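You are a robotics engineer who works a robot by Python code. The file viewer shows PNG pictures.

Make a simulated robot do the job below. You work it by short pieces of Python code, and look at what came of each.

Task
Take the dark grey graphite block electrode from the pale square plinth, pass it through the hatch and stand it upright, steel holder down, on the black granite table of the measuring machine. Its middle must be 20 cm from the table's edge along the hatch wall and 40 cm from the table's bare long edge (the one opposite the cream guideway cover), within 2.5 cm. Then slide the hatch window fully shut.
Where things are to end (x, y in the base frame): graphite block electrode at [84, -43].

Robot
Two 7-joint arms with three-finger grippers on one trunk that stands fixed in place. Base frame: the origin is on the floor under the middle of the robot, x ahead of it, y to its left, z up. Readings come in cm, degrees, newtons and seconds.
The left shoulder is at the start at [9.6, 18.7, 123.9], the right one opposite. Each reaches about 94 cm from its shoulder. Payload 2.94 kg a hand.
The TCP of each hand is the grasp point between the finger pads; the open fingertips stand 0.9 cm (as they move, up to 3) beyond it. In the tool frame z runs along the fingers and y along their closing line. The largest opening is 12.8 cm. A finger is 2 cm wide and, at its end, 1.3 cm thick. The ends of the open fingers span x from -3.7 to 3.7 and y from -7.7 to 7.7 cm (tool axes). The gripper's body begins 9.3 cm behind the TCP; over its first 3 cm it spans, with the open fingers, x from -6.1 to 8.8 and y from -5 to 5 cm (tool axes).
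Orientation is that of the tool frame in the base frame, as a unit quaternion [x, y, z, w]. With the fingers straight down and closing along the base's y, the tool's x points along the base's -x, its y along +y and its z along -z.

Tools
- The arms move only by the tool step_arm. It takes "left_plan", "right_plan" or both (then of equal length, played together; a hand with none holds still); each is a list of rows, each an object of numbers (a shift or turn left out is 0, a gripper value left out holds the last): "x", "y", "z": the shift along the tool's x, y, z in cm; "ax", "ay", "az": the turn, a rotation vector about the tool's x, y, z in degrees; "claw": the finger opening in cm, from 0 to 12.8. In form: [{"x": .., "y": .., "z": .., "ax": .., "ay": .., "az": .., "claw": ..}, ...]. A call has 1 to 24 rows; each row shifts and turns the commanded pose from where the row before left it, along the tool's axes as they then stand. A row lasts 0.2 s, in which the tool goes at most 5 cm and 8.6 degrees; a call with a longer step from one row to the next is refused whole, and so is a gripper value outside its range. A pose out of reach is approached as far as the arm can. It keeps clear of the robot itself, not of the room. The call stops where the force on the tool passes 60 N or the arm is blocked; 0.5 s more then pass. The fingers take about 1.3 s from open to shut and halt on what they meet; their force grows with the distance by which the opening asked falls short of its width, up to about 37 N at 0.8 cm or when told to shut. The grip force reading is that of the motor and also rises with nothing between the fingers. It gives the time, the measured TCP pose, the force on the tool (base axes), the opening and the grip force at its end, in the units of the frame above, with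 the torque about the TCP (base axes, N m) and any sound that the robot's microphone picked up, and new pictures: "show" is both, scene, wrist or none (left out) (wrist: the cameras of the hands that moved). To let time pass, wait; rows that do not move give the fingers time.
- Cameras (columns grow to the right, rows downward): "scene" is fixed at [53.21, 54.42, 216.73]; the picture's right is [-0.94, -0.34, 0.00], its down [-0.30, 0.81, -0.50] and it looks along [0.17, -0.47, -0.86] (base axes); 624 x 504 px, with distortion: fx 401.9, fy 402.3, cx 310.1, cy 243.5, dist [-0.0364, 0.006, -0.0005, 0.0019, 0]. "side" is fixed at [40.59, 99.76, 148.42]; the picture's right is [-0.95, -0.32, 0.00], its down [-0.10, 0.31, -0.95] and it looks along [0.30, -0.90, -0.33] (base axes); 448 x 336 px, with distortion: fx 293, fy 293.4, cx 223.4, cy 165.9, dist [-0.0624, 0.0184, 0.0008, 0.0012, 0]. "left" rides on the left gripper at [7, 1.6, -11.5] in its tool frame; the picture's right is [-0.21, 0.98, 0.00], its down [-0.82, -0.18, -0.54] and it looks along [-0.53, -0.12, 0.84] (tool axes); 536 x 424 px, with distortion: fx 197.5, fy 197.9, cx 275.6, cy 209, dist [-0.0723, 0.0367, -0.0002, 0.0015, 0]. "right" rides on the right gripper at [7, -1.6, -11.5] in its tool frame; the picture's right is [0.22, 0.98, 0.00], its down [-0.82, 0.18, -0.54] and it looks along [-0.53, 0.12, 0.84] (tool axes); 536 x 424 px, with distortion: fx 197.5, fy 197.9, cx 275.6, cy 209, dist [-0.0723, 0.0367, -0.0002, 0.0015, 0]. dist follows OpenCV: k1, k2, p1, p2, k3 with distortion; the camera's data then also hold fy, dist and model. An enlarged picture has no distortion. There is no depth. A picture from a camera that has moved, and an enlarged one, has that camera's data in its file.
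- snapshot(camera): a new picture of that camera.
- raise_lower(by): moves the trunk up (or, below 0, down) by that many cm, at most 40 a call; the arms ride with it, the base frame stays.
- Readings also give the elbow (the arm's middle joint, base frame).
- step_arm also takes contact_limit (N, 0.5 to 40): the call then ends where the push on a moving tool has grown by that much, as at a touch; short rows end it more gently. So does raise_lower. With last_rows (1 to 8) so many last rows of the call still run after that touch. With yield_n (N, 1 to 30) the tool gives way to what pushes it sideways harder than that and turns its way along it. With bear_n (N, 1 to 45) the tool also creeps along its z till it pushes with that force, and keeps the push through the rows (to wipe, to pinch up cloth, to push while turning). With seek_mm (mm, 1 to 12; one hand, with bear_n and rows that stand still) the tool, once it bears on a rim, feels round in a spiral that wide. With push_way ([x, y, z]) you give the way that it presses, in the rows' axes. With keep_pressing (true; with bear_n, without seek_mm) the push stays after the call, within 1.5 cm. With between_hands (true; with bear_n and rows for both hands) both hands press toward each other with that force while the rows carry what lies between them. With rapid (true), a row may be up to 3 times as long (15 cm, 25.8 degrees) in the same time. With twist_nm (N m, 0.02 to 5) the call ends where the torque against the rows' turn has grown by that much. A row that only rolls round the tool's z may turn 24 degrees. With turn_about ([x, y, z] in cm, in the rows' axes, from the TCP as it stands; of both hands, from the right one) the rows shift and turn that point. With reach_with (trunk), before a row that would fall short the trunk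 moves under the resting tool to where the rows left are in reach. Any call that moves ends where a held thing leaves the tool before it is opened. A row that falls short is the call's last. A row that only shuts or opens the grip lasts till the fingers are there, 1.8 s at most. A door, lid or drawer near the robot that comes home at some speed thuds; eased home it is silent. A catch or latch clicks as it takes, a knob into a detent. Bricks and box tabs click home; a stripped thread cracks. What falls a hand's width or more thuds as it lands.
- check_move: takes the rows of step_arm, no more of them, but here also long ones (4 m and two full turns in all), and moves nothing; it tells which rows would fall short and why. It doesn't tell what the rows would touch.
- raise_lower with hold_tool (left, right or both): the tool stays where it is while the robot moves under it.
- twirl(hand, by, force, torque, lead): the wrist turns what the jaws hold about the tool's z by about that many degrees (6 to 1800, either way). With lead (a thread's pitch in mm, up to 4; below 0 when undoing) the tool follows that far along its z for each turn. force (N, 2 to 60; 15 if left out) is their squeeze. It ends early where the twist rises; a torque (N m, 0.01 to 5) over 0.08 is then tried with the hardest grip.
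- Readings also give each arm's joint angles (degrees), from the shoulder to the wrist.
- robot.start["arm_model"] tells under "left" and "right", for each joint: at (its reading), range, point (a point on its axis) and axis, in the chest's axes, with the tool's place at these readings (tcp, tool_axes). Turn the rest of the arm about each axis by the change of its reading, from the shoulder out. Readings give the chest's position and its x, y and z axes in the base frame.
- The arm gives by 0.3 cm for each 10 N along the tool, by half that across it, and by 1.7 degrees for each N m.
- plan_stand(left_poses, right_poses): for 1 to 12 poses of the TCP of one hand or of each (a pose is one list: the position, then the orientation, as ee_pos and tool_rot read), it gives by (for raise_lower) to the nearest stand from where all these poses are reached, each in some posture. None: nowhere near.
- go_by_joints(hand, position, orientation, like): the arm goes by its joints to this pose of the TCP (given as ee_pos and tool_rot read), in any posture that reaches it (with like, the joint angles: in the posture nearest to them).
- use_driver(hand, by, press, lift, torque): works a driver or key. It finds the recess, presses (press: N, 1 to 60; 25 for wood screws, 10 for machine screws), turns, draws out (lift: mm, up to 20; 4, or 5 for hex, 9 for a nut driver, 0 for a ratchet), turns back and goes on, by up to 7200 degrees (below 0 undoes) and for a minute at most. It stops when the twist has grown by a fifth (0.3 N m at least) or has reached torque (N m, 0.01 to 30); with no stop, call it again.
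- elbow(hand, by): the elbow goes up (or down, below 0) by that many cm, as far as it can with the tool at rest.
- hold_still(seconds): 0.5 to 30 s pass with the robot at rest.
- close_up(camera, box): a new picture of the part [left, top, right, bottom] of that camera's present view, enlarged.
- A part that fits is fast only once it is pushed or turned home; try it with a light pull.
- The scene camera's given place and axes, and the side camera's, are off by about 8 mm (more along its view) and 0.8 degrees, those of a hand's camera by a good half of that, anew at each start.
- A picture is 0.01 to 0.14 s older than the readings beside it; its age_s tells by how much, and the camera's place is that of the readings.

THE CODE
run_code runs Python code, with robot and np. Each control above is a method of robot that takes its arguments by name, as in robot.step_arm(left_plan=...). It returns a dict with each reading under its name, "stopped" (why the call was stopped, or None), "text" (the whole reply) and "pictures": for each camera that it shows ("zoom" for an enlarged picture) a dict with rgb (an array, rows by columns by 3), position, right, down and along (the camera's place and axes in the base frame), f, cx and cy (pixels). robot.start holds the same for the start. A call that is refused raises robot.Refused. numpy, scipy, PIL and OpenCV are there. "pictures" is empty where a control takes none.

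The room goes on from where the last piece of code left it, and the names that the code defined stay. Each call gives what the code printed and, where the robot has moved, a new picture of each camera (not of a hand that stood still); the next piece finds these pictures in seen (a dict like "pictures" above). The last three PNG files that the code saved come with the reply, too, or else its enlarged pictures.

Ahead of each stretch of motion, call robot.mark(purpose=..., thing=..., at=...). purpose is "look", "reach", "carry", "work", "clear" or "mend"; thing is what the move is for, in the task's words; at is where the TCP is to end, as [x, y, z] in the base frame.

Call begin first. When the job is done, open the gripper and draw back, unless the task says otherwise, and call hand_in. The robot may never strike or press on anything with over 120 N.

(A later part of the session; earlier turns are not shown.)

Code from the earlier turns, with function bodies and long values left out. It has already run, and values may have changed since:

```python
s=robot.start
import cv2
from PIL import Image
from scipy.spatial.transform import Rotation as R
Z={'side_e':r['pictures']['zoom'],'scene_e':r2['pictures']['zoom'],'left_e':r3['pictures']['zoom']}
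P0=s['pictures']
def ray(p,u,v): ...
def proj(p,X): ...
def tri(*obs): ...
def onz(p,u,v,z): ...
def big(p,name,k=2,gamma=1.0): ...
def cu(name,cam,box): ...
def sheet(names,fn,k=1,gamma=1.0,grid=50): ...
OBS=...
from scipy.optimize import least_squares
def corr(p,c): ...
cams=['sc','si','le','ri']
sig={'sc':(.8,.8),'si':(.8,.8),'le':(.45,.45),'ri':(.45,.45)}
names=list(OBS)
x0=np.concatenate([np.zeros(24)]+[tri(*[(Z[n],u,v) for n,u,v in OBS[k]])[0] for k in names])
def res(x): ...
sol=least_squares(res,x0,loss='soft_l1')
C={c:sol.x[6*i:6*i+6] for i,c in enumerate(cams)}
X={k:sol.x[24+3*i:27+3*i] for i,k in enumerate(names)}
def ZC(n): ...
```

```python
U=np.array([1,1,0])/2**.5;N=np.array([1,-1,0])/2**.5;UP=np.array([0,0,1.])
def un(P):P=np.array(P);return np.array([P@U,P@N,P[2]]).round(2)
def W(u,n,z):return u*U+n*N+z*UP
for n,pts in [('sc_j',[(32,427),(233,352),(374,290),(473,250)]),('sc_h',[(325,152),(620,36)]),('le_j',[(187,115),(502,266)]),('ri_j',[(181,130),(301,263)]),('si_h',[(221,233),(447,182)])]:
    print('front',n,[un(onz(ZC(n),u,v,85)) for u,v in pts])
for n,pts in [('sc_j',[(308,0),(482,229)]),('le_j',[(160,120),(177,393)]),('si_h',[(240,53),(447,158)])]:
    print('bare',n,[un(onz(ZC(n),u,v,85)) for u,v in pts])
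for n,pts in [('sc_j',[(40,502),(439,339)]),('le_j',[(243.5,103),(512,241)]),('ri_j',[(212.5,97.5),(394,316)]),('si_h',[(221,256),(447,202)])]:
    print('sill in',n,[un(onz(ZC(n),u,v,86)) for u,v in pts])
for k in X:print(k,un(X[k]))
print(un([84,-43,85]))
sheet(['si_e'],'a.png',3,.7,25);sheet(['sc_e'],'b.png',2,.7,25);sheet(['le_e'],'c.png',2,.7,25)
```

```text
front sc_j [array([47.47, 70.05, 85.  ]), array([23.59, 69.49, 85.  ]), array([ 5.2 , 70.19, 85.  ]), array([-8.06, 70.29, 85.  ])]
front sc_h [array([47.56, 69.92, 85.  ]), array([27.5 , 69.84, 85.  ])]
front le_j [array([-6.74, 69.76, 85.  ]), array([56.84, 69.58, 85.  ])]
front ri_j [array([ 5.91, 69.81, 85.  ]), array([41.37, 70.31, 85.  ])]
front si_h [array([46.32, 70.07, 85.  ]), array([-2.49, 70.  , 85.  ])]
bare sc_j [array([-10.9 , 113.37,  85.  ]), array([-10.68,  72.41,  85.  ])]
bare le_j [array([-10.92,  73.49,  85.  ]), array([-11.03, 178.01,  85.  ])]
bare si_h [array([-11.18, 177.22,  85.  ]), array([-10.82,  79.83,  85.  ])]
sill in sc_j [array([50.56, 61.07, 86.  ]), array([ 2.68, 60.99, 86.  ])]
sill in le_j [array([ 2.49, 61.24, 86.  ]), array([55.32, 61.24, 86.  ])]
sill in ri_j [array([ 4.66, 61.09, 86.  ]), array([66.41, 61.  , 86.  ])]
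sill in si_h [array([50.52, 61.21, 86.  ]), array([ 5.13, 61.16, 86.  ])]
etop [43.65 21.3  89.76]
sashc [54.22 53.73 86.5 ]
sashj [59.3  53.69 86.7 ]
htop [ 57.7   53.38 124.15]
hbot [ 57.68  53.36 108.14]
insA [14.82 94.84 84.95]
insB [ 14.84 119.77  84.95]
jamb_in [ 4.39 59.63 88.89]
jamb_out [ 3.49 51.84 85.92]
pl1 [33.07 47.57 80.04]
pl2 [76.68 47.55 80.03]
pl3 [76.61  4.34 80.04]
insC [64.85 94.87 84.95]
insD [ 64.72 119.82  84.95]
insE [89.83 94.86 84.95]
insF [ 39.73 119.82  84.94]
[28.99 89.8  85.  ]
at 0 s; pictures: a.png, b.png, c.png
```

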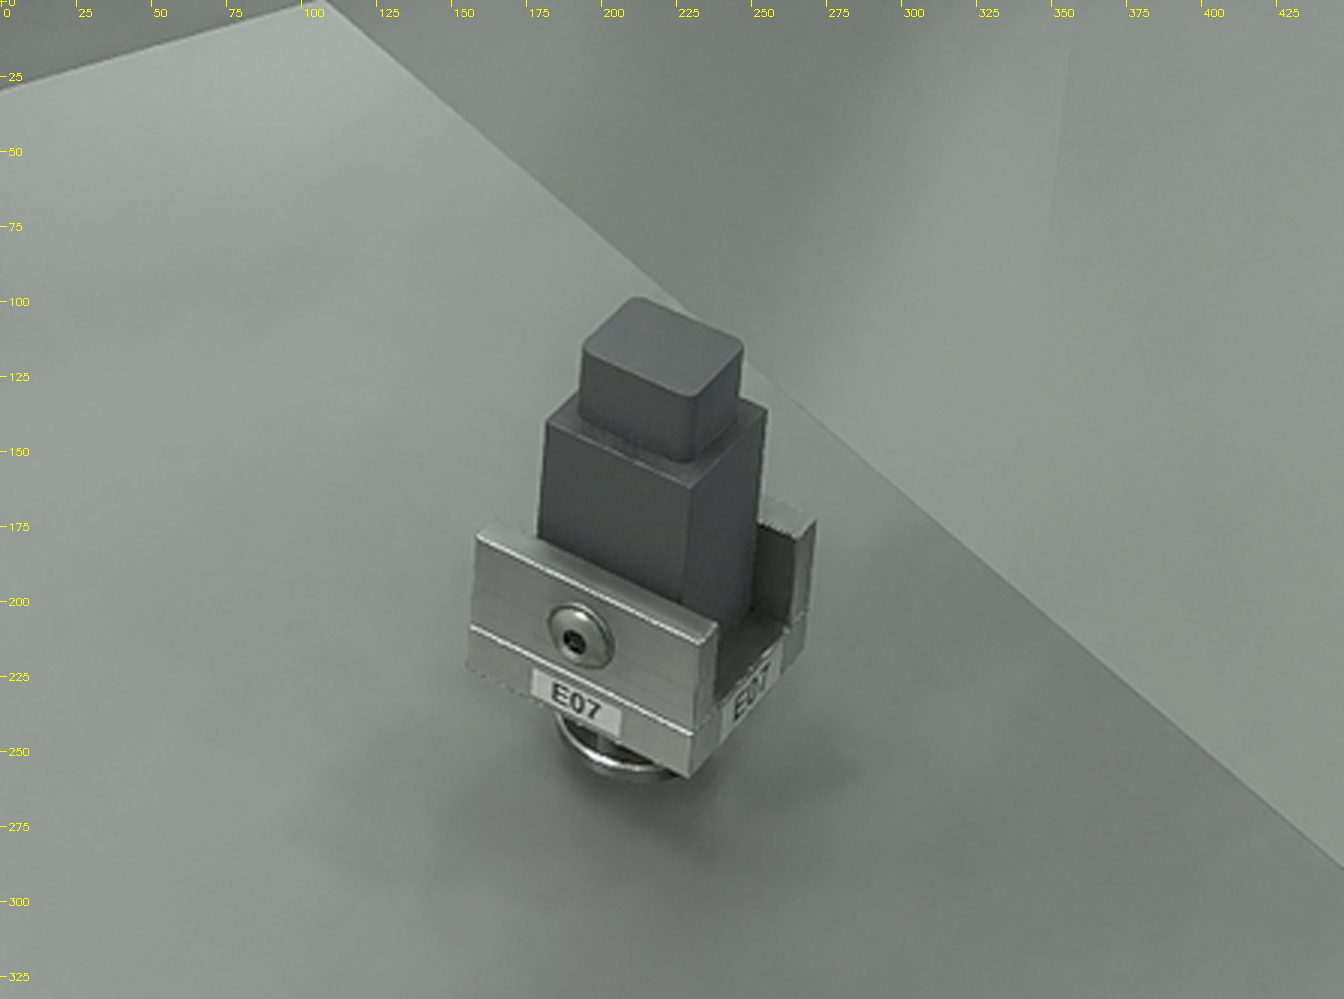

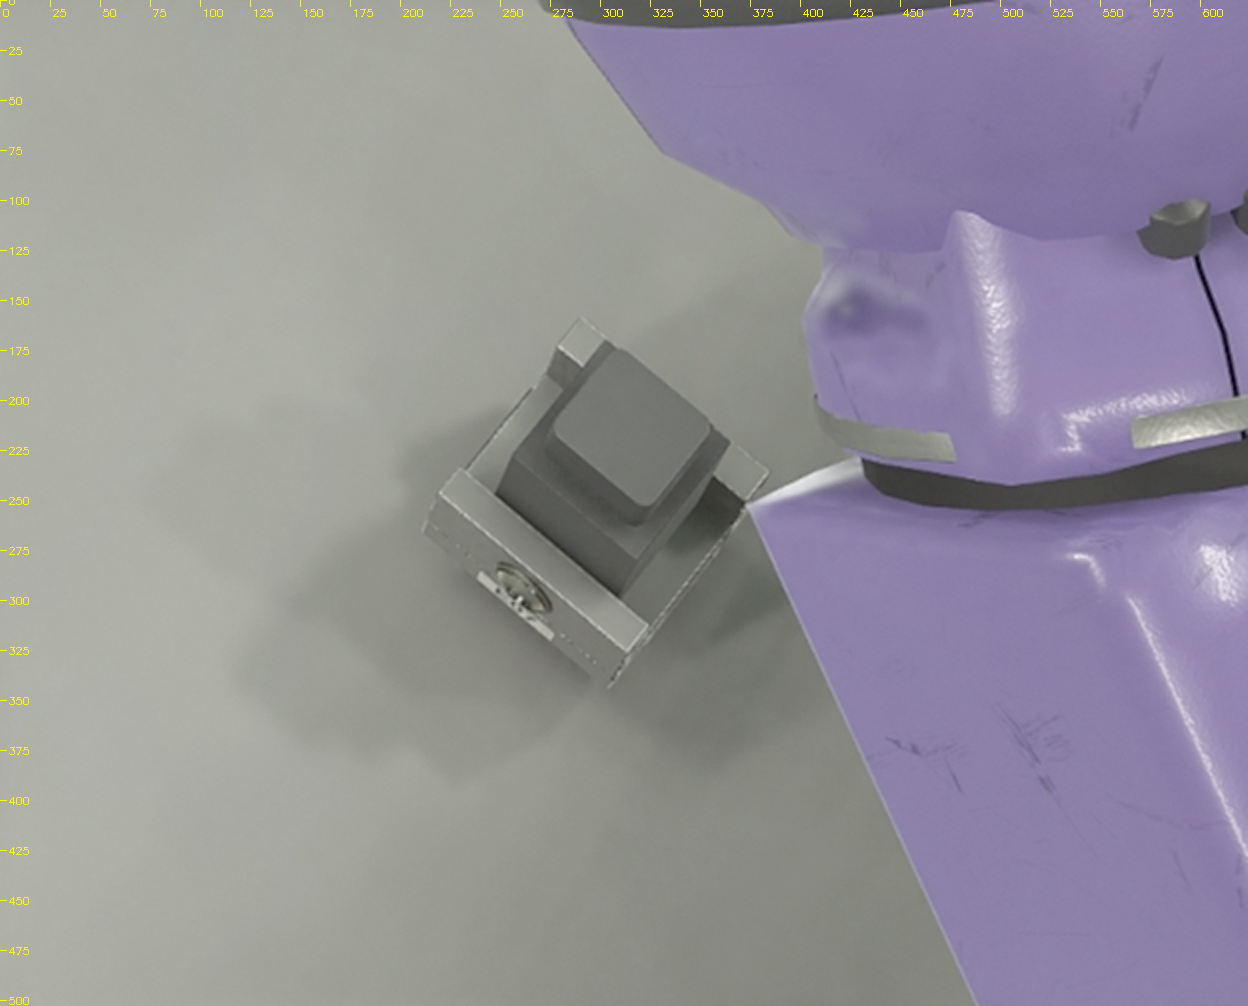

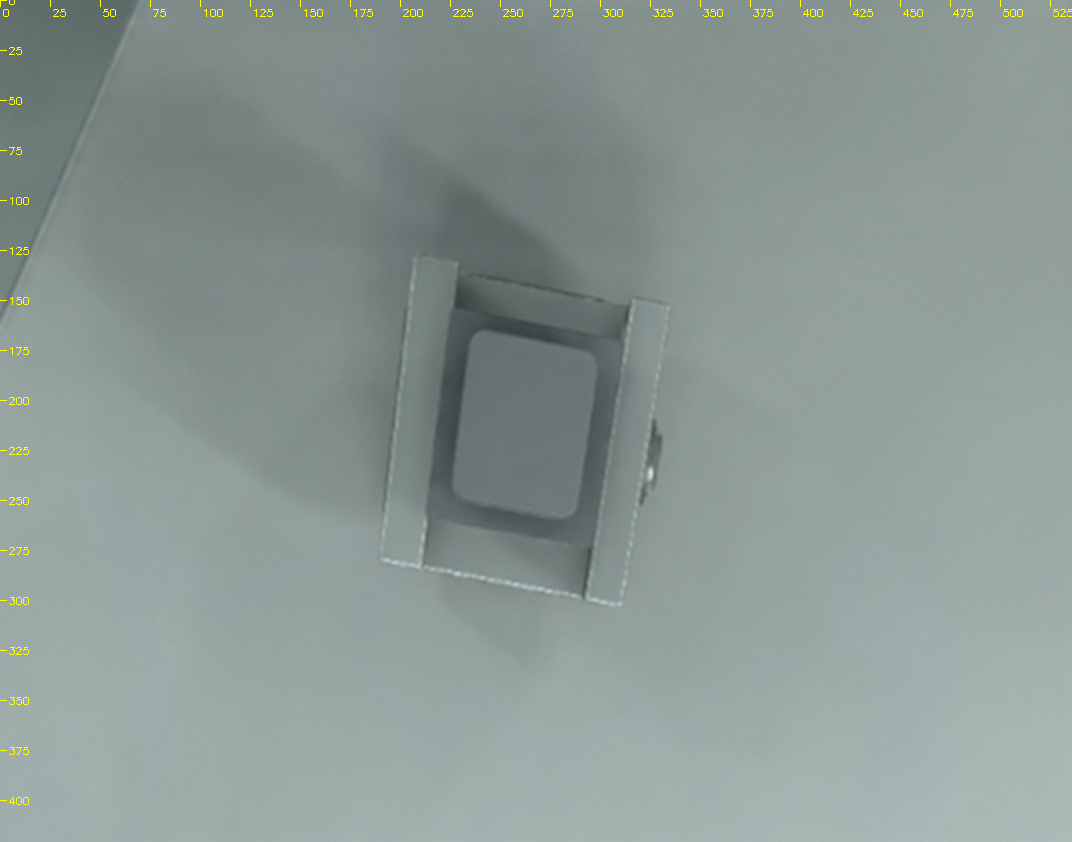

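```python
def T(*o):return tri(*[(ZC(n),u,v) for n,u,v in o])
print('cheek top +y,-x',T(('si_e',233.5,213),('sc_e',313,325.5),('le_e',334.5,152)))
print('cheek top +y,+x',T(('si_e',159,178),('sc_e',219.5,246),('le_e',310,302)))
print('cheek top -y,-x',T(('si_e',272,172.5),('sc_e',384.5,234.5),('le_e',207.5,126.5)))
print('cheek top -y,+x',T(('sc_e',290.5,158.5),('le_e',191,280)))
print('block top +y,-x',T(('si_e',230,162),('sc_e',319,279),('le_e',311,170)))
print('block top +y,+x',T(('si_e',182,140),('sc_e',256,227),('le_e',296,273)))
print('block top -y,-x',T(('si_e',256,136),('sc_e',365,219),('le_e',226,153)))
print('plate bottom +y,-x',T(('si_e',229.5,259),('sc_e',304,344)))
print('screw',T(('si_e',192,212),('sc_e',260,296)))
print(onz(ZC('si_e'),210,259,80),onz(ZC('si_e'),185,241,80.2))
```

```text
cheek top +y,-x (array([44.52, 19.  , 85.4 ]), [0.01, 0.05, 0.04])
cheek top +y,+x (array([49.18, 17.17, 85.36]), [0.03, 0.02, 0.04])
cheek top -y,-x (array([42.68, 14.32, 85.31]), [0.01, 0.04, 0.04])
cheek top -y,+x (array([47.36, 12.55, 85.38]), [0.01, 0.01])
block top +y,-x (array([45.01, 17.85, 88.07]), [0.03, 0.01, 0.03])
block top +y,+x (array([48.04, 16.69, 88.08]), [0.0, 0.02, 0.02])
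block top -y,-x (array([43.83, 14.83, 88.08]), [0.02, 0.05, 0.03])
plate bottom +y,-x (array([44.51, 19.  , 82.06]), [0.0, 0.0])
screw (array([46.96, 18.32, 84.31]), [0.01, 0.01])
[45.77 16.89 80.  ] [47.44 16.   80.2 ]
at 0 s; pictures: none, as the robot has not moved
```

```python
cu('si_g','side',[230,55,310,140]);cu('sc_g','scene',[440,130,540,235])
sheet(['si_g'],'a.png',3,.8,25);sheet(['sc_g'],'b.png',2,.8,25);sheet(['ri_0'],'c.png',2,.8,25)
def ori(head,pitch,roll=0):
    h,p=np.radians([head,pitch])
    z=np.array([np.cos(h)*np.cos(p),np.sin(h)*np.cos(p),-np.sin(p)]);y=np.array([-np.sin(h),np.cos(h),0]);x=np.cross(y,z)
    return R.from_matrix(np.stack([x,y,z],1))*R.from_euler('z',roll,degrees=True)
def pose(p,o):return [float(a) for a in list(p)+list(o.as_quat())]
for hand in('left','right'):
  for pitch in (20,35,45,60,75,90):
    for head in(-20,-45):
        r=robot.plan_stand(**{hand+'_poses':[pose([84,-43,90],ori(head,pitch))]})
        print(hand,pitch,head,r['text'])
```

```text
left 20 -20 by: None
left 20 -45 by: None
left 35 -20 by: None
left 35 -45 by: None
left 45 -20 by: None
left 45 -45 by: None
left 60 -20 by: None
left 60 -45 by: None
left 75 -20 by: None
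left 75 -45 by: None
left 90 -20 by: None
left 90 -45 by: None
right 20 -20 by: -20.0
right 20 -45 by: -30.0
right 35 -20 by: -20.0
right 35 -45 by: -30.0
right 45 -20 by: -30.0
right 45 -45 by: -30.0
right 60 -20 by: -20.0
right 60 -45 by: None
right 75 -20 by: None
right 75 -45 by: None
right 90 -20 by: None
right 90 -45 by: None
at 0 s; pictures: scene, side, a.png, b.png, c.png
```

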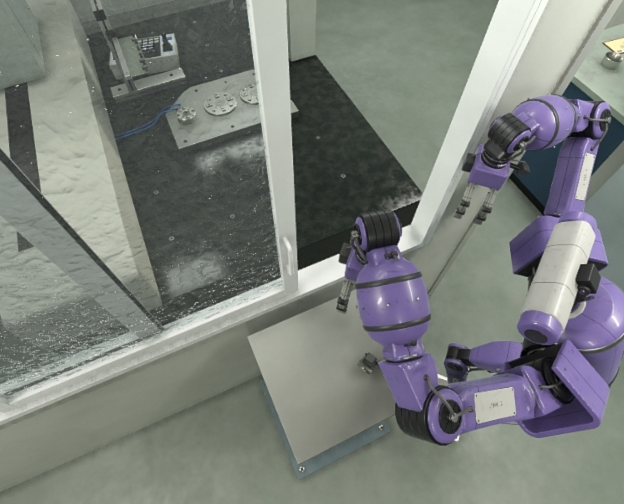

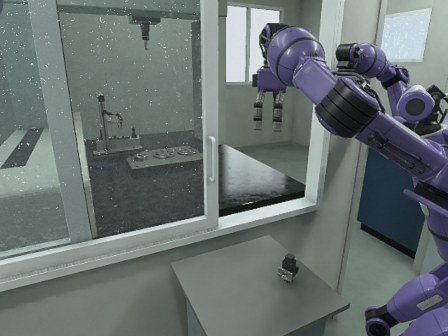

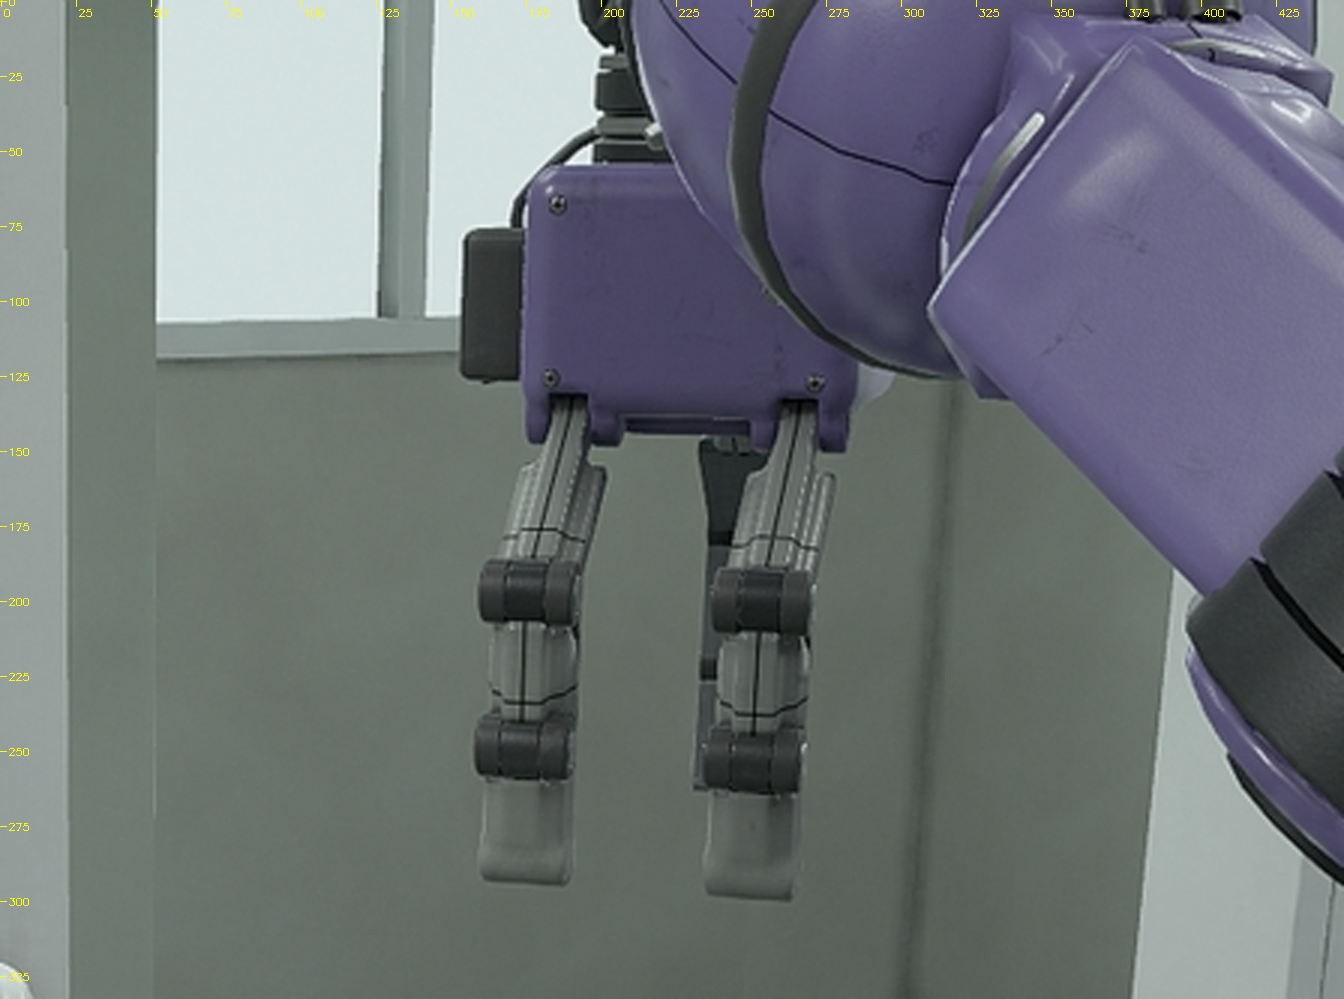

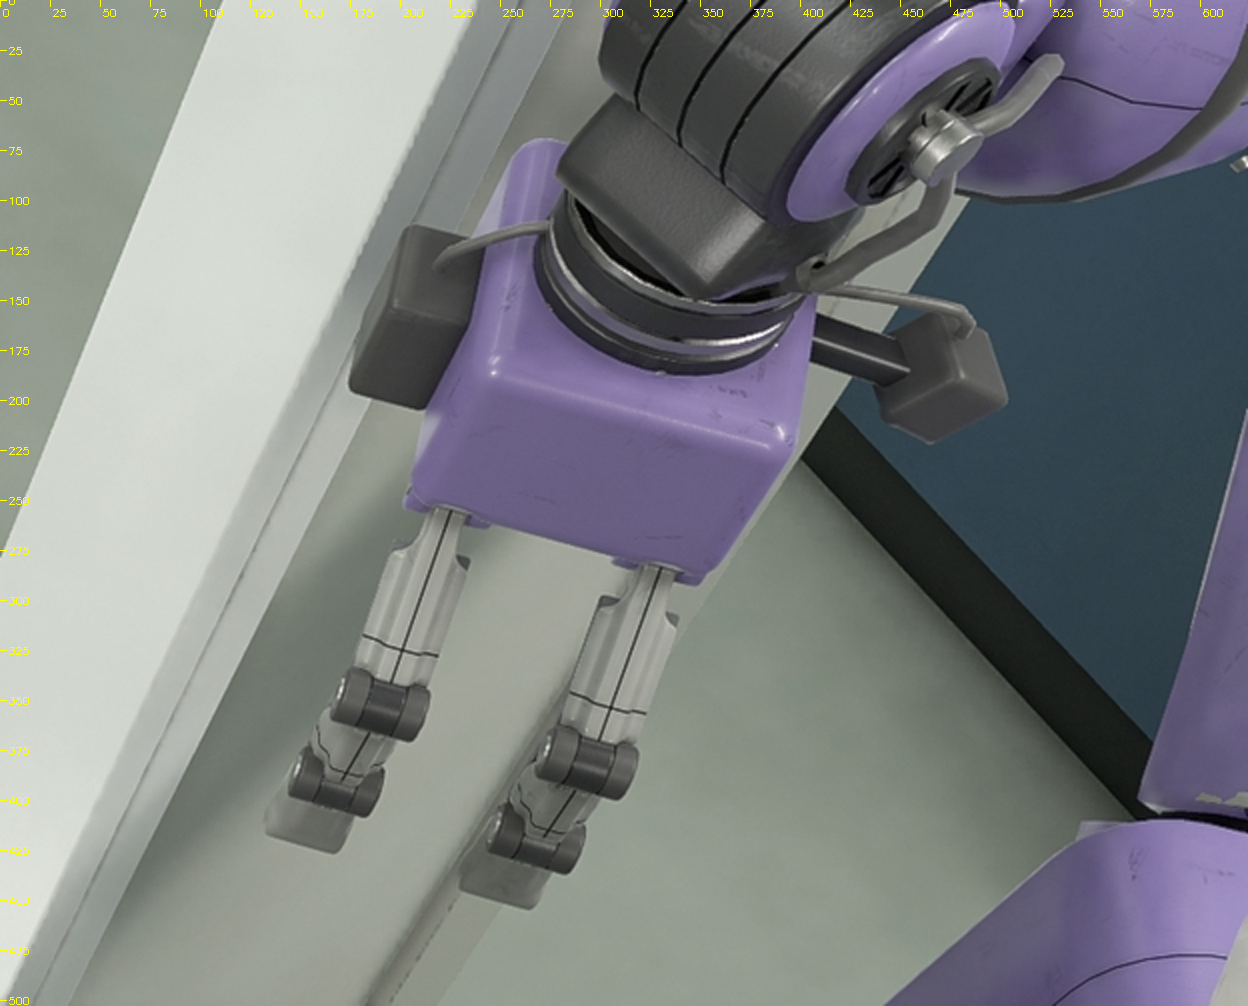

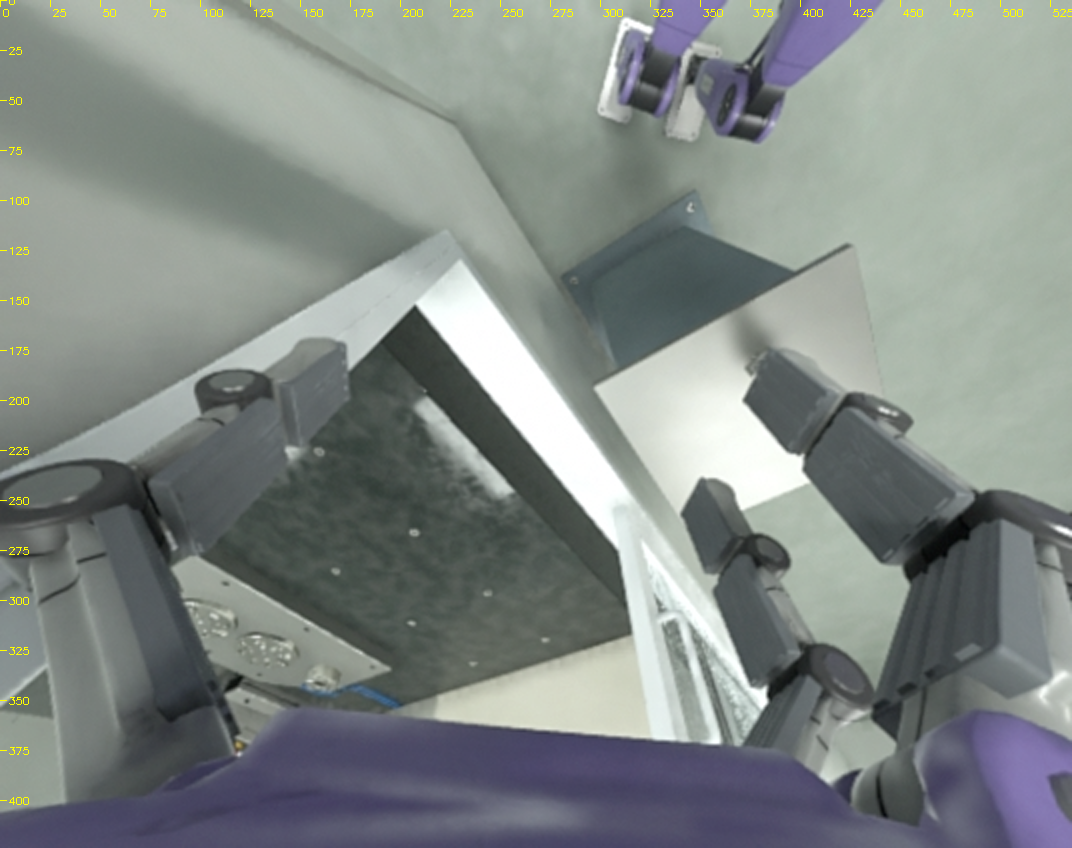

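```python
AM=s['arm_model']
ST=dict(s)
def chest(st=None):
    st=st or ST
    return np.array(st['chest position']),np.array(st['chest axes']).T
def fk(hand,q,ch=None):
    m=AM[hand];cp,cR=ch if ch is not None else chest()
    Rr=np.eye(3);t=np.zeros(3);pts=[];axs=[]
    for i in range(7):
        p=np.array(m['point'][i]);a=np.array(m['axis'][i]);a=a/np.linalg.norm(a)
        pts.append(Rr@p+t);axs.append(Rr@a)
        Ri=cv2.Rodrigues(a*np.radians(q[i]-m['at'][i]))[0]
        t=t+Rr@(p-Ri@p);Rr=Rr@Ri
    tcp=Rr@np.array(m['tcp'])+t;Rt=Rr@np.array(m['tool_axes']).T
    return cp+cR@tcp,cR@Rt,np.array(pts)@cR.T+cp,np.array(axs)@cR.T
for h in('left','right'):
    a=fk(h,AM[h]['at']);print(a[0].round(2),a[1].round(3),a[2].round(1))
def ik(hand,p,o,q0,ch=None,w=0.002):
    lo,hi=np.array(AM[hand]['range']).T
    Ro=o.as_matrix();q0=np.clip(np.array(q0,float),lo+1.01,hi-1.01)
    def f(q):
        t,Rt,_,_=fk(hand,q,ch)
        return np.concatenate([t-p,20*cv2.Rodrigues(Rt@Ro.T)[0][:,0],w*(q-q0)])
    r=least_squares(f,q0,bounds=(lo+1,hi-1),max_nfev=60)
    return r.x,np.linalg.norm(r.fun[:6])
def cur(hand):return np.array(ST[hand+'_ee_pos']),R.from_quat(ST[hand+'_tool_rot'])
def row(p0,o0,p1,o1,claw=None):
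    d=o0.inv().apply(np.array(p1)-p0);a=np.degrees((o0.inv()*o1).as_rotvec())
    r=dict(zip(['x','y','z','ax','ay','az'],[float(v) for v in list(d)+list(a)]))
    if claw is not None:r['claw']=float(claw)
    return r
def longrows(hand,wps):
    p,o=cur(hand);out=[]
    for p1,o1 in wps: out.append(row(p,o,p1,o1));p,o=np.array(p1,float),o1
    return out
for pitch in (45,60):
    wps=[([40,17,100],ori(-21,pitch)),([46,15.8,85],ori(-21,pitch)),([46,15.8,100],ori(-21,pitch)),(W(32,50,102),ori(-21,pitch)),([84,-43,97],ori(-21,pitch)),([84,-43,90],ori(-21,pitch))]
    r=robot.check_move(right_plan=longrows('right',wps));print(r['text']);print(r.keys())
```

```text
[ 54.69  13.36 132.51] [[-1.    -0.002  0.   ]
 [-0.002  1.    -0.002]
 [-0.    -0.002 -1.   ]] [[  6.7  12.5 121.3]
 [  9.6  18.7 123.9]
 [ 17.2  25.  128.6]
 [ 36.3  37.  140.7]
 [ 43.6  30.8 146.6]
 [ 54.7  13.4 156.3]
 [ 54.7  13.4 150.8]]
[ 33.89 -23.57 130.04] [[-1.     0.001  0.001]
 [ 0.001  1.     0.001]
 [-0.001  0.001 -1.   ]] [[  6.7 -12.6 121.3]
 [  8.  -19.8 121.1]
 [  8.6 -28.5 127.6]
 [ 12.1 -47.6 144.4]
 [ 19.9 -41.  149.1]
 [ 33.9 -23.6 153.8]
 [ 33.9 -23.6 148.3]]
right hand would fall short: row 1, 2, 3, 4, 5, 6 (row 1: joint 2 at its end (1 is at the shoulder); short by 29.0 cm and 28.0 degrees; another posture of the arm reaches the last pose; with reach_with the robot looks for a place from which the rows are in reach)
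dict_keys(['stopped', 'text', 'right hand would fall short', 'pictures'])
right hand would fall short: row 1, 2, 3, 4, 5, 6 (row 1: joint 2 at its end (1 is at the shoulder); short by 28.4 cm and 20.0 degrees; another posture of the arm reaches the last pose; with reach_with the robot looks for a place from which the rows are in reach)
dict_keys(['stopped', 'text', 'right hand would fall short', 'pictures'])
at 0 s; pictures: scene, side
```

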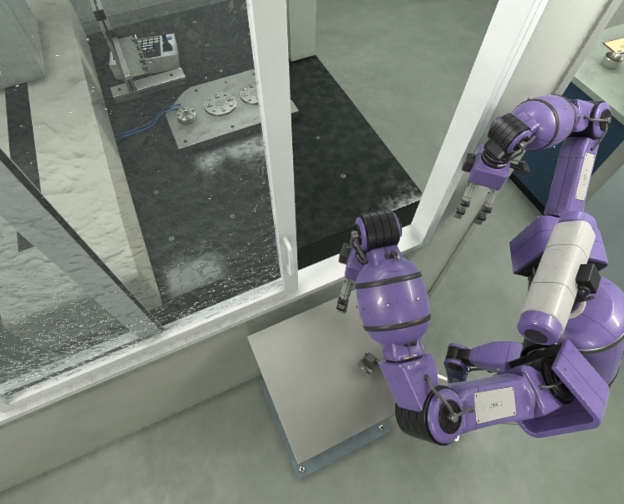

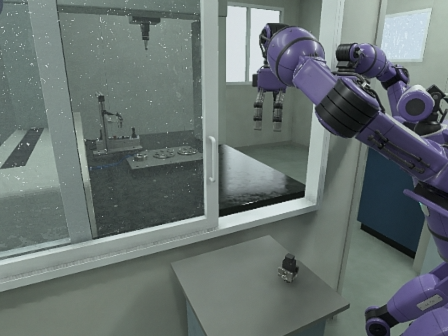

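```python
cu('sc_w','scene',[400,0,624,320]);cu('si_w','side',[290,0,448,336]);cu('le_w','left',[0,0,230,130])
sheet(['sc_w'],'a.png',2,.8,25);sheet(['si_w'],'b.png',3,.8,25);sheet(['le_w'],'c.png',2,.8,25)
```

```text
at 0 s; pictures: a.png, b.png, c.png
```

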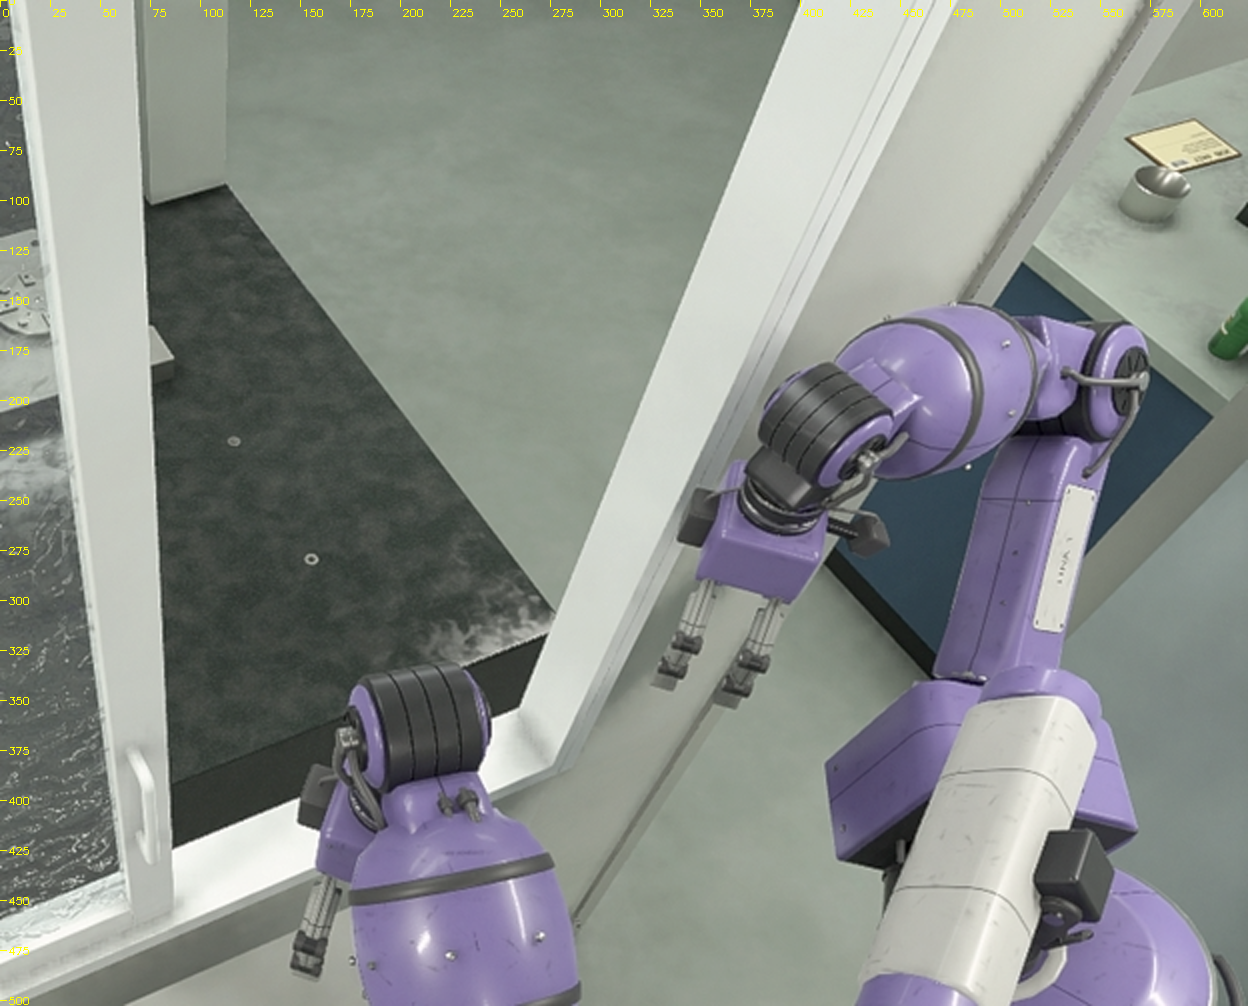

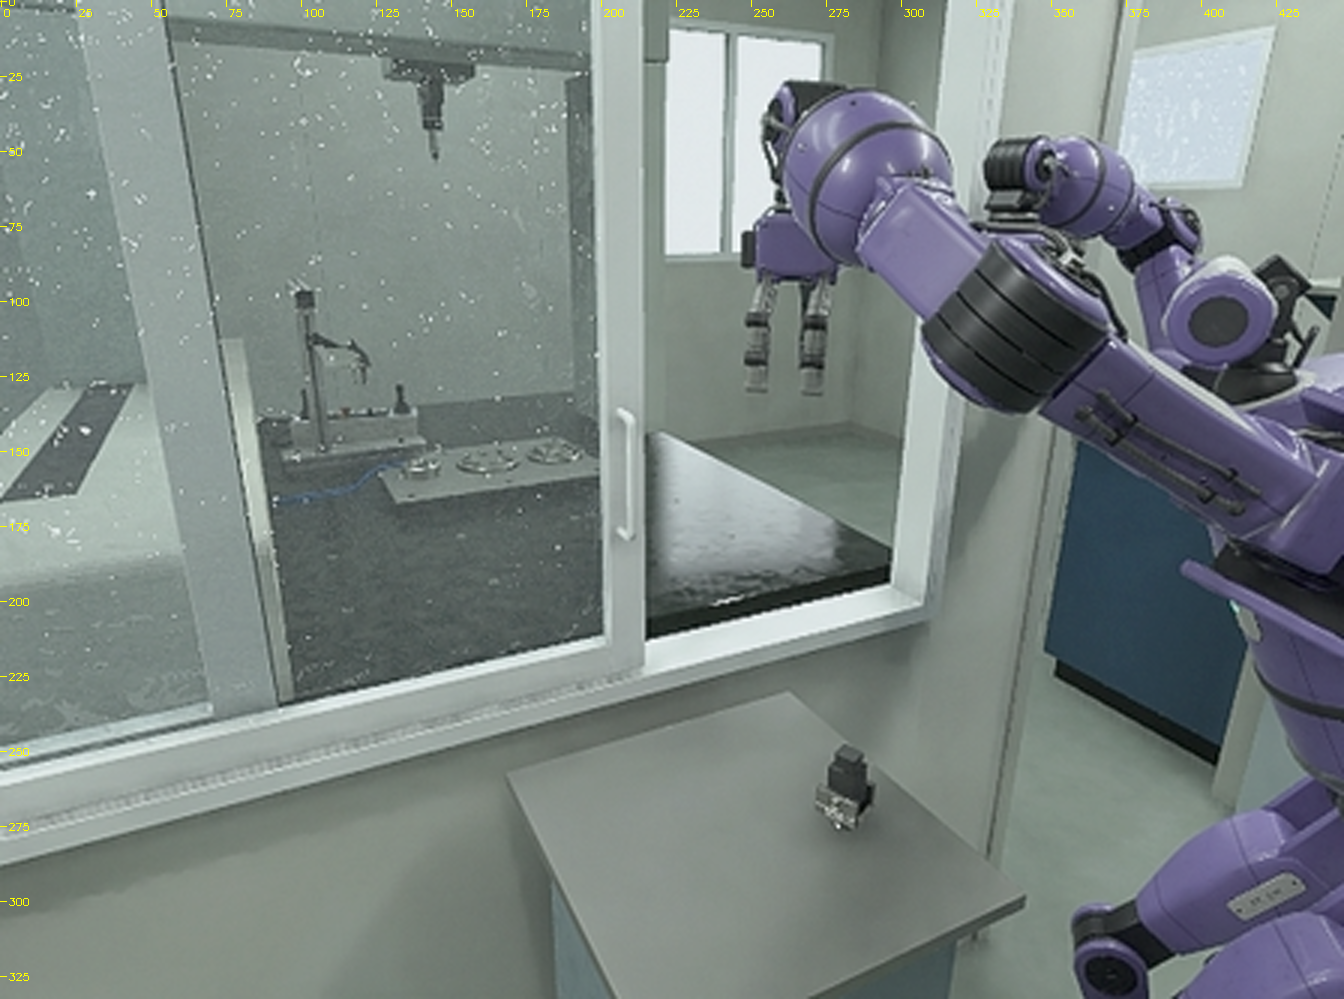

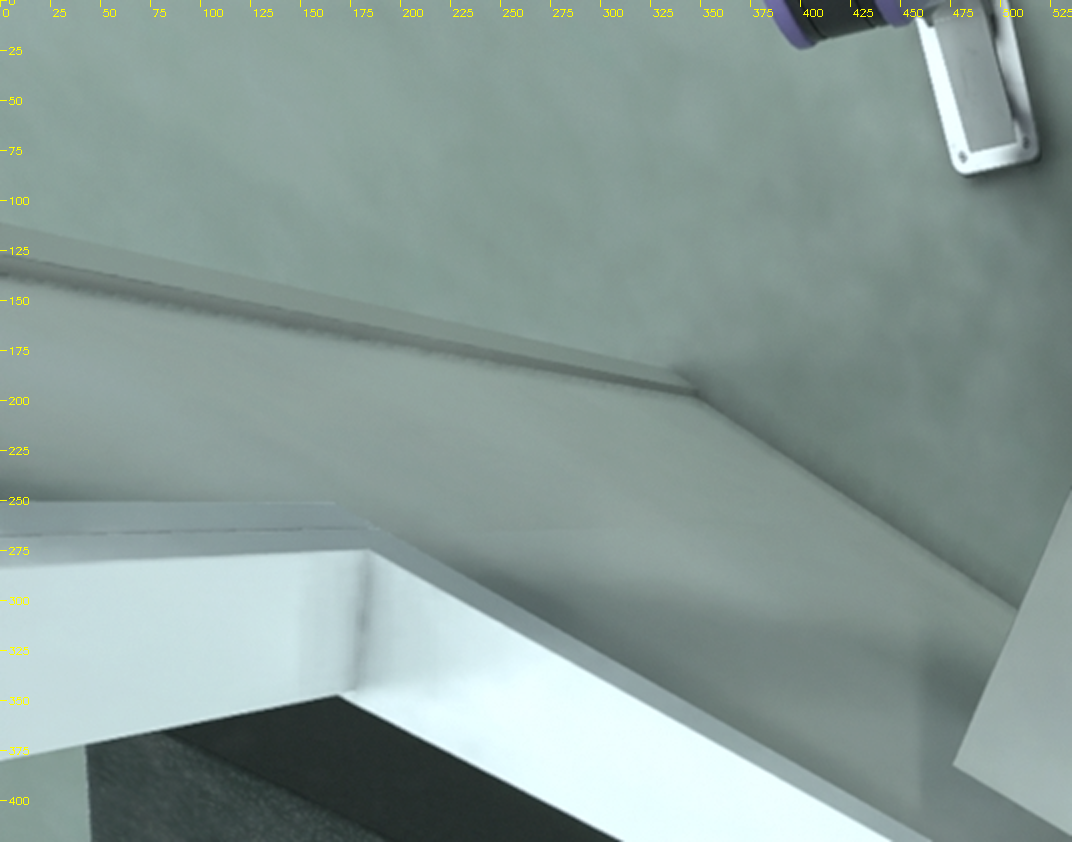

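```python
def onn(p,u,v,n):
    o,d=ray(p,u,v);return o+d*(n-o@N)/(d@N)
print([un(onz(ZC('le_w'),u,v,0)) for u,v in[(348,198),(508,305),(335,185),(347,193)]])
print([un(onz(ZC('ri_0'),u,v,0)) for u,v in[(228,62),(280,137)]])
print([un(onz(ZC('si_w'),u,v,0)) for u,v in[(324,313),(329,312),(404,266),(411,270),(352,224),(405,255)]])
for n in(52,53,54):
  print(n,[un(onn(ZC('sc_w'),u,v,n)) for u,v in[(577,0),(597,0),(497,150),(475,0)]],[un(onn(ZC('si_w'),u,v,n)) for u,v in[(373,0),(379,0),(334,285)]],[un(onn(ZC('le_w'),u,v,n)) for u,v in[(0,111),(0,128)]])
print([un(onn(ZC('sc_w'),u,v,52)) for u,v in[(608,207),(535,300),(620,230)]])
rng=np.random.default_rng(0)
lo,hi=np.array(AM['right']['range']).T
def allik(hand,p,o,ch=None,n=25):
    out=[]
    for i in range(n):
        q,e=ik(hand,np.array(p,float),o,rng.uniform(lo,hi),ch,w=0.0003)
        if e<.05:out.append(q)
    return out
for nm,p in(('pick',[45.9,15.8,85]),('place',[84,-43,90])):
    print(nm)
    for q in sorted(allik('right',p,ori(-21,55)),key=lambda q:q[0]):
        a=fk('right',q);print(q.round(0),un(a[2][3]),un(a[2][5]))
```

```text
[array([-24.29,  53.69,   0.  ]), array([18.56, 53.92,  0.  ]), array([-27.6 ,  52.81,   0.  ]), array([-24.74,  52.81,   0.  ])]
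[array([-23.92,  52.67,   0.  ]), array([29.24, 49.79,  0.  ])]
[array([-23.09,  53.28,   0.  ]), array([-26.59,  52.42,   0.  ]), array([-115.15,   58.57,    0.  ]), array([-115.35,   53.22,    0.  ]), array([-132.14,  121.68,    0.  ]), array([-129.98,   66.85,    0.  ])]
52 [array([-21.19,  52.  , 171.48]), array([-25.95,  52.  , 170.47]), array([-25.6 ,  52.  , 145.25]), array([1.5000e-01, 5.2000e+01, 1.7598e+02])] [array([-21.44,  52.  , 177.27]), array([-25.31,  52.  , 177.63]), array([-26.56,  52.  ,  22.04])] [array([-25.54,  52.  ,  72.14]), array([-21.49,  52.  ,  76.45])]
53 [array([-23.02,  53.  , 170.62]), array([-27.86,  53.  , 169.6 ]), array([-27.51,  53.  , 143.9 ]), array([ -1.28,  53.  , 175.22])] [array([-22.73,  53.  , 177.58]), array([-26.63,  53.  , 177.94]), array([-27.91,  53.  ,  20.69])] [array([-27.99,  53.  ,  69.62]), array([-23.79,  53.  ,  74.08])]
54 [array([-24.84,  54.  , 169.77]), array([-29.78,  54.  , 168.73]), array([-29.42,  54.  , 142.56]), array([ -2.7 ,  54.  , 174.45])] [array([-24.02,  54.  , 177.89]), array([-27.96,  54.  , 178.25]), array([-29.25,  54.  ,  19.33])] [array([-30.43,  54.  ,  67.1 ]), array([-26.1 ,  54.  ,  71.71])]
[array([-90.01,  52.  , 106.9 ]), array([-99.4 ,  52.  ,  64.64]), array([-111.1 ,   52.  ,   90.08])]
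pick
[  39.  -22.  -39.   99.  134.  105. -125.] [ 7.91 10.9  89.52] [ 38.08   8.81 104.5 ]
[  39.  -21.  -40.   99.  -45. -105.   56.] [ 7.98 11.41 89.42] [ 38.07   8.8  104.49]
[  42.  -18.  -41.   99.  139.  108. -121.] [ 8.44 13.72 89.12] [ 38.08   8.81 104.5 ]
[  49.  -12.  -46.   99.  -31. -114.   68.] [ 9.7  18.84 89.21] [ 38.07   8.8  104.49]
[  89.   10.  -79.  100.   31. -114.  121.] [ 20.04  37.34 104.24] [ 38.07   8.81 104.5 ]
[  92.   11.  -81.  100. -145.  112.  -56.] [ 20.78  37.75 105.81] [ 38.08   8.8  104.5 ]
[  92.   11.  -81.  100.   35. -112.  124.] [ 20.79  37.77 105.86] [ 38.07   8.81 104.5 ]
[  96.   11.  -84.  100. -141.  109.  -52.] [ 21.74  38.13 108.01] [ 38.08   8.8  104.5 ]
[  98.   12.  -87.  100. -138.  107.  -49.] [ 22.4   38.26 109.56] [ 38.08   8.8  104.5 ]
[ 100.   12.  -88.  101.   44. -106.  132.] [ 22.74  38.3  110.41] [ 38.07   8.81 104.5 ]
[ 102.   12.  -90.  100. -134.  104.  -46.] [ 23.24  38.26 111.65] [ 38.08   8.8  104.5 ]
[ 104.   12.  -92.  101.   48. -102.  135.] [ 23.72  38.18 112.92] [ 38.07   8.81 104.5 ]
[ 109.   11.  -96.  100. -127.   98.  -41.] [ 24.75  37.71 115.71] [ 38.08   8.8  104.5 ]
[ 122.    9. -107.  100. -117.   86.  -34.] [ 26.95  34.94 122.72] [ 38.08   8.8  104.5 ]
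[ 129.    6. -113.  100.   69.  -78.  150.] [ 27.87  32.22 126.57] [ 38.07   8.81 104.5 ]
[ 165.  -22. -141.   99.  -74.   30.  -28.] [ 26.25   9.02 136.11] [ 38.08   8.8  104.49]
place
[ 74.  44. -10.  51.  28. -67.  23.] [  0.89  52.39 106.37] [ 23.44  77.32 109.49]
[ 77.  52. -29.  51.  42. -62.  31.] [ -1.1   54.14 109.51] [ 23.43  77.32 109.49]
[ 77.  52. -31.  51.  43. -62.  32.] [ -1.19  54.23 109.72] [ 23.43  77.32 109.49]
[ 83.  58. -51.  51.  56. -55.  38.] [ -2.    55.48 113.41] [ 23.43  77.32 109.49]
[  85.   59.  -57.   51. -121.   53. -141.] [ -2.01  55.73 114.49] [ 23.44  77.33 109.5 ]
[ 86.  60. -60.  51.  61. -52.  40.] [ -2.01  55.83 114.97] [ 23.43  77.32 109.49]
[ 89.  61. -67.  52.  65. -50.  42.] [ -1.89  56.05 116.25] [ 23.43  77.32 109.49]
[ 90.  61. -70.  52.  67. -49.  42.] [ -1.79  56.13 116.87] [ 23.43  77.32 109.49]
[  92.   61.  -73.   52. -111.   48. -137.] [ -1.67  56.18 117.33] [ 23.44  77.33 109.5 ]
[ 93.  62. -75.  52.  70. -47.  43.] [ -1.6   56.22 117.71] [ 23.43  77.32 109.49]
[100.  13.  93.  52. 126.  56. 154.] [ 19.09  43.94 111.85] [ 23.43  77.33 109.5 ]
[100.  13.  93.  52. 126.  55. 153.] [ 19.15  43.94 112.01] [ 23.43  77.33 109.5 ]
[100.  62. -94.  52.  81. -41.  46.] [ -0.5   56.32 120.7 ] [ 23.43  77.32 109.49]
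[ 101.   62.  -94.   52.  -99.   41. -134.] [ -0.45  56.31 120.75] [ 23.44  77.33 109.5 ]
[101.  13.  96.  52. -56. -54. -28.] [ 19.38  43.95 112.63] [ 23.44  77.32 109.49]
[103.  13.  99.  52. -59. -53. -29.] [ 19.61  44.01 113.38] [ 23.44  77.32 109.49]
[ 107.   61. -109.   52.   90.  -35.   46.] [  0.86  56.11 122.9 ] [ 23.43  77.32 109.49]
[108.  15. 112.  52. 112.  48. 148.] [ 20.08  44.42 116.22] [ 23.43  77.33 109.5 ]
[ 108.   61. -113.   52.   93.  -34.   46.] [  1.32  56.   123.48] [ 23.43  77.32 109.49]
[115.  19. 130.  51.  96.  39. 145.] [ 19.66  45.65 120.51] [ 23.43  77.33 109.5 ]
[ 116.   57. -132.   51.  -70.   27. -137.] [  3.86  55.21 125.83] [ 23.44  77.33 109.5 ]
at 0 s; pictures: none, as the robot has not moved
```

```python
BOX={'wall':([-28,52.8,0],[2.6,60,250]),'jamb':([-1.5,51.8,84],[2.8,61.2,250]),'sill':([-1.5,51.8,0],[250,61.2,86]),
'sash':([54.2,53.5,86],[250,61,250]),'plinth':([33,4.3,0],[76.7,47.6,80]),'table':([-11,70,0],[120,300,85]),'handle':([56.8,48.5,107],[58.6,53.5,125]),
'elec':([40.2,17.9,80],[47,24.7,89.8])}
M=np.stack([U,N,UP])
def spheres(hand,q,ch=None):
    t,Rt,p,a=fk(hand,q,ch);S=[]
    for f in np.linspace(.3,.9,6):S.append(('upper',p[1]+(p[3]-p[1])*f,6))
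    S.append(('elbow',p[3],7))
    for f,r_ in zip(np.linspace(.15,1,8),[5.5,5.5,6.3,6.6,6.5,5.8,5,5.5]):S.append(('fore',p[3]+(p[5]-p[3])*f,r_))
    for c,r_ in [([0,0,-17],4.5),([0,0,-12],6.3),([7,-1.6 if hand=='right' else 1.6,-12],2.5),([2.6,7,-5],1.8),([-2.6,7,-5],1.8),([0,-7,-5],1.8),([2.6,7,0],1.3),([-2.6,7,0],1.3),([0,-7,0],1.3)]:S.append(('hand',t+Rt@np.array(c),r_))
    return S
def clear(hand,q,ch=None,skip=(),other=None,parts=None):
    S=spheres(hand,q,ch)
    if parts:S=[x for x in S if x[0] in parts]
    P=np.array([x[1] for x in S]);rr=np.array([x[2] for x in S]);Q=P@M.T;out=[]
    for k,(a,b) in BOX.items():
        if k in skip:continue
        d=np.linalg.norm(np.maximum(np.maximum(np.array(a)-Q,Q-np.array(b)),0),axis=1)-rr
        i=d.argmin();out.append((round(float(d[i]),1),k,S[i][0]))
    oh='left' if hand=='right' else 'right'
    S2=spheres(oh,other if other is not None else ST[oh+'_joint angles'],ch)
    d=np.linalg.norm(P[:,None]-np.array([x[1] for x in S2])[None],axis=2)-rr[:,None]-np.array([x[2] for x in S2])[None]
    out.append((round(float(d.min()),1),'otherarm',S[np.unravel_index(d.argmin(),d.shape)[0]][0]))
    return sorted(out)[:2]
def jpath(hand,qa,qb,n=11,**kw):
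    qa=np.array(qa,float);qb=np.array(qb,float);A=fk(hand,qa)[0];B=fk(hand,qb)[0];d=(B-A)/np.linalg.norm(B-A)
    up0=fk(hand,qa)[1].T@UP
    for f in np.linspace(0,1,n):
        q=qa+(qb-qa)*f;t,Rt,p,a=fk(hand,q);e=t-A;dev=np.linalg.norm(e-d*np.clip(e@d,0,np.linalg.norm(B-A)))
        print(f'{f:.1f}',t.round(0),'z',Rt[:,2].round(2),'dev %.0f tilt %.0f'%(dev,np.degrees(np.arccos(min(1,(Rt@up0)[2])))),'elb',un(p[3]).round(0),clear(hand,q,**kw))
E=np.array([45.93,15.76,83.7]);G=np.array([84.1,-43.0,88.7])
PITCH=55;og=ori(-21,PITCH);zt=og.apply([0,0,1])
q0=np.array(ST['right_joint angles'])
qpre,e=ik('right',E-zt*13,og,[115,10,-100,100,58,-92,142]);print(qpre.round(0),e)
jpath('right',q0,qpre)
for head in(-21,-30,-40):
  o=ori(head,PITCH)
  for seed in([75,30,30,50,0,-70,5],[82,18,60,50,-25,-65,-10],[100,13,90,52,-56,-54,-28]):
    q,e=ik('right',G-o.apply([0,0,1.6]),o,seed);print(head,q.round(0),round(e,2),un(fk('right',q)[2][3]),clear('right',q,parts=('upper','elbow','fore')))
```

```text
[ 120.    7.  -90.  108.   67. -105.  148.] 0.00019248371723214986
0.0 [ 34. -24. 130.] z [ 0.  0. -1.] dev 0 tilt 0 elb [-25.  42. 144.] [(3.6, 'wall', 'elbow'), (4.4, 'jamb', 'hand')]
0.1 [ 37. -17. 131.] z [ 0.03  0.58 -0.82] dev 6 tilt 35 elb [-27.  46. 138.] [(-1.4, 'jamb', 'fore'), (-1.0, 'wall', 'fore')]
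0.2 [ 42. -13. 136.] z [ 0.06  0.93 -0.37] dev 14 tilt 68 elb [-26.  50. 131.] [(-5.9, 'wall', 'fore'), (-5.0, 'jamb', 'fore')]
0.3 [ 49. -11. 141.] z [0.15 0.98 0.1 ] dev 22 tilt 96 elb [-23.  53. 125.] [(-7.0, 'wall', 'elbow'), (-5.8, 'jamb', 'fore')]
0.4 [ 57.  -9. 143.] z [0.32 0.87 0.38] dev 30 tilt 112 elb [-16.  56. 120.] [(-7.0, 'wall', 'elbow'), (-6.6, 'jamb', 'fore')]
0.5 [ 65.  -3. 138.] z [0.51 0.77 0.38] dev 36 tilt 112 elb [ -9.  56. 116.] [(-7.0, 'wall', 'elbow'), (-5.5, 'jamb', 'fore')]
0.6 [ 68.   8. 130.] z [0.62 0.77 0.13] dev 37 tilt 98 elb [  0.  55. 115.] [(-7.0, 'jamb', 'elbow'), (-7.0, 'wall', 'elbow')]
0.7 [ 64.  19. 118.] z [ 0.58  0.77 -0.25] dev 32 tilt 76 elb [  9.  53. 115.] [(-0.9, 'jamb', 'elbow'), (-0.7, 'wall', 'elbow')]
0.8 [ 54.  26. 107.] z [ 0.45  0.62 -0.64] dev 21 tilt 50 elb [ 17.  48. 117.] [(7.3, 'jamb', 'upper'), (8.0, 'wall', 'elbow')]
0.9 [45. 25. 98.] z [ 0.4   0.25 -0.88] dev 9 tilt 28 elb [ 23.  41. 120.] [(4.6, 'elec', 'hand'), (8.7, 'otherarm', 'fore')]
1.0 [39. 18. 94.] z [ 0.54 -0.21 -0.82] dev 0 tilt 35 elb [ 27.  34. 122.] [(5.9, 'otherarm', 'fore'), (6.2, 'elec', 'hand')]
-21 [ 75.  27.  26.  54.  -2. -73.   5.] 0.0 [  7.27  47.63 102.35] [(-0.9, 'jamb', 'elbow'), (-0.0, 'wall', 'elbow')]
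-21 [ 84.  15.  57.  55. -26. -69. -12.] 0.0 [ 14.22  44.38 104.5 ] [(6.6, 'jamb', 'elbow'), (7.3, 'wall', 'elbow')]
-21 [ 99.  11.  91.  55. -52. -57. -28.] 0.0 [ 19.65  43.02 111.26] [(11.7, 'jamb', 'upper'), (12.1, 'wall', 'fore')]
-30 [ 76.  25.  26.  53.  -9. -73.  15.] 0.0 [  8.6   47.22 102.81] [(0.4, 'jamb', 'elbow'), (1.2, 'wall', 'elbow')]
-30 [ 85.  15.  55.  53. -33. -67.   0.] 0.0 [ 14.88  44.02 104.83] [(7.4, 'jamb', 'elbow'), (8.1, 'wall', 'elbow')]
-30 [100.  10.  92.  54. -60. -54. -14.] 0.0 [ 20.24  42.48 111.57] [(12.3, 'jamb', 'upper'), (13.2, 'wall', 'upper')]
-40 [ 79.  25.  24.  49. -16. -73.  28.] 0.0 [ 10.    47.19 104.01] [(1.6, 'jamb', 'elbow'), (2.3, 'wall', 'elbow')]
-40 [ 87.  15.  54.  49. -41. -67.  14.] 0.0 [ 15.59  44.09 105.86] [(7.9, 'jamb', 'elbow'), (8.6, 'wall', 'elbow')]
-40 [ 99.  10.  88.  50. -68. -54.   4.] 0.0 [ 20.11  42.53 111.36] [(12.2, 'jamb', 'upper'), (13.1, 'wall', 'upper')]
at 0 s; pictures: none, as the robot has not moved
```

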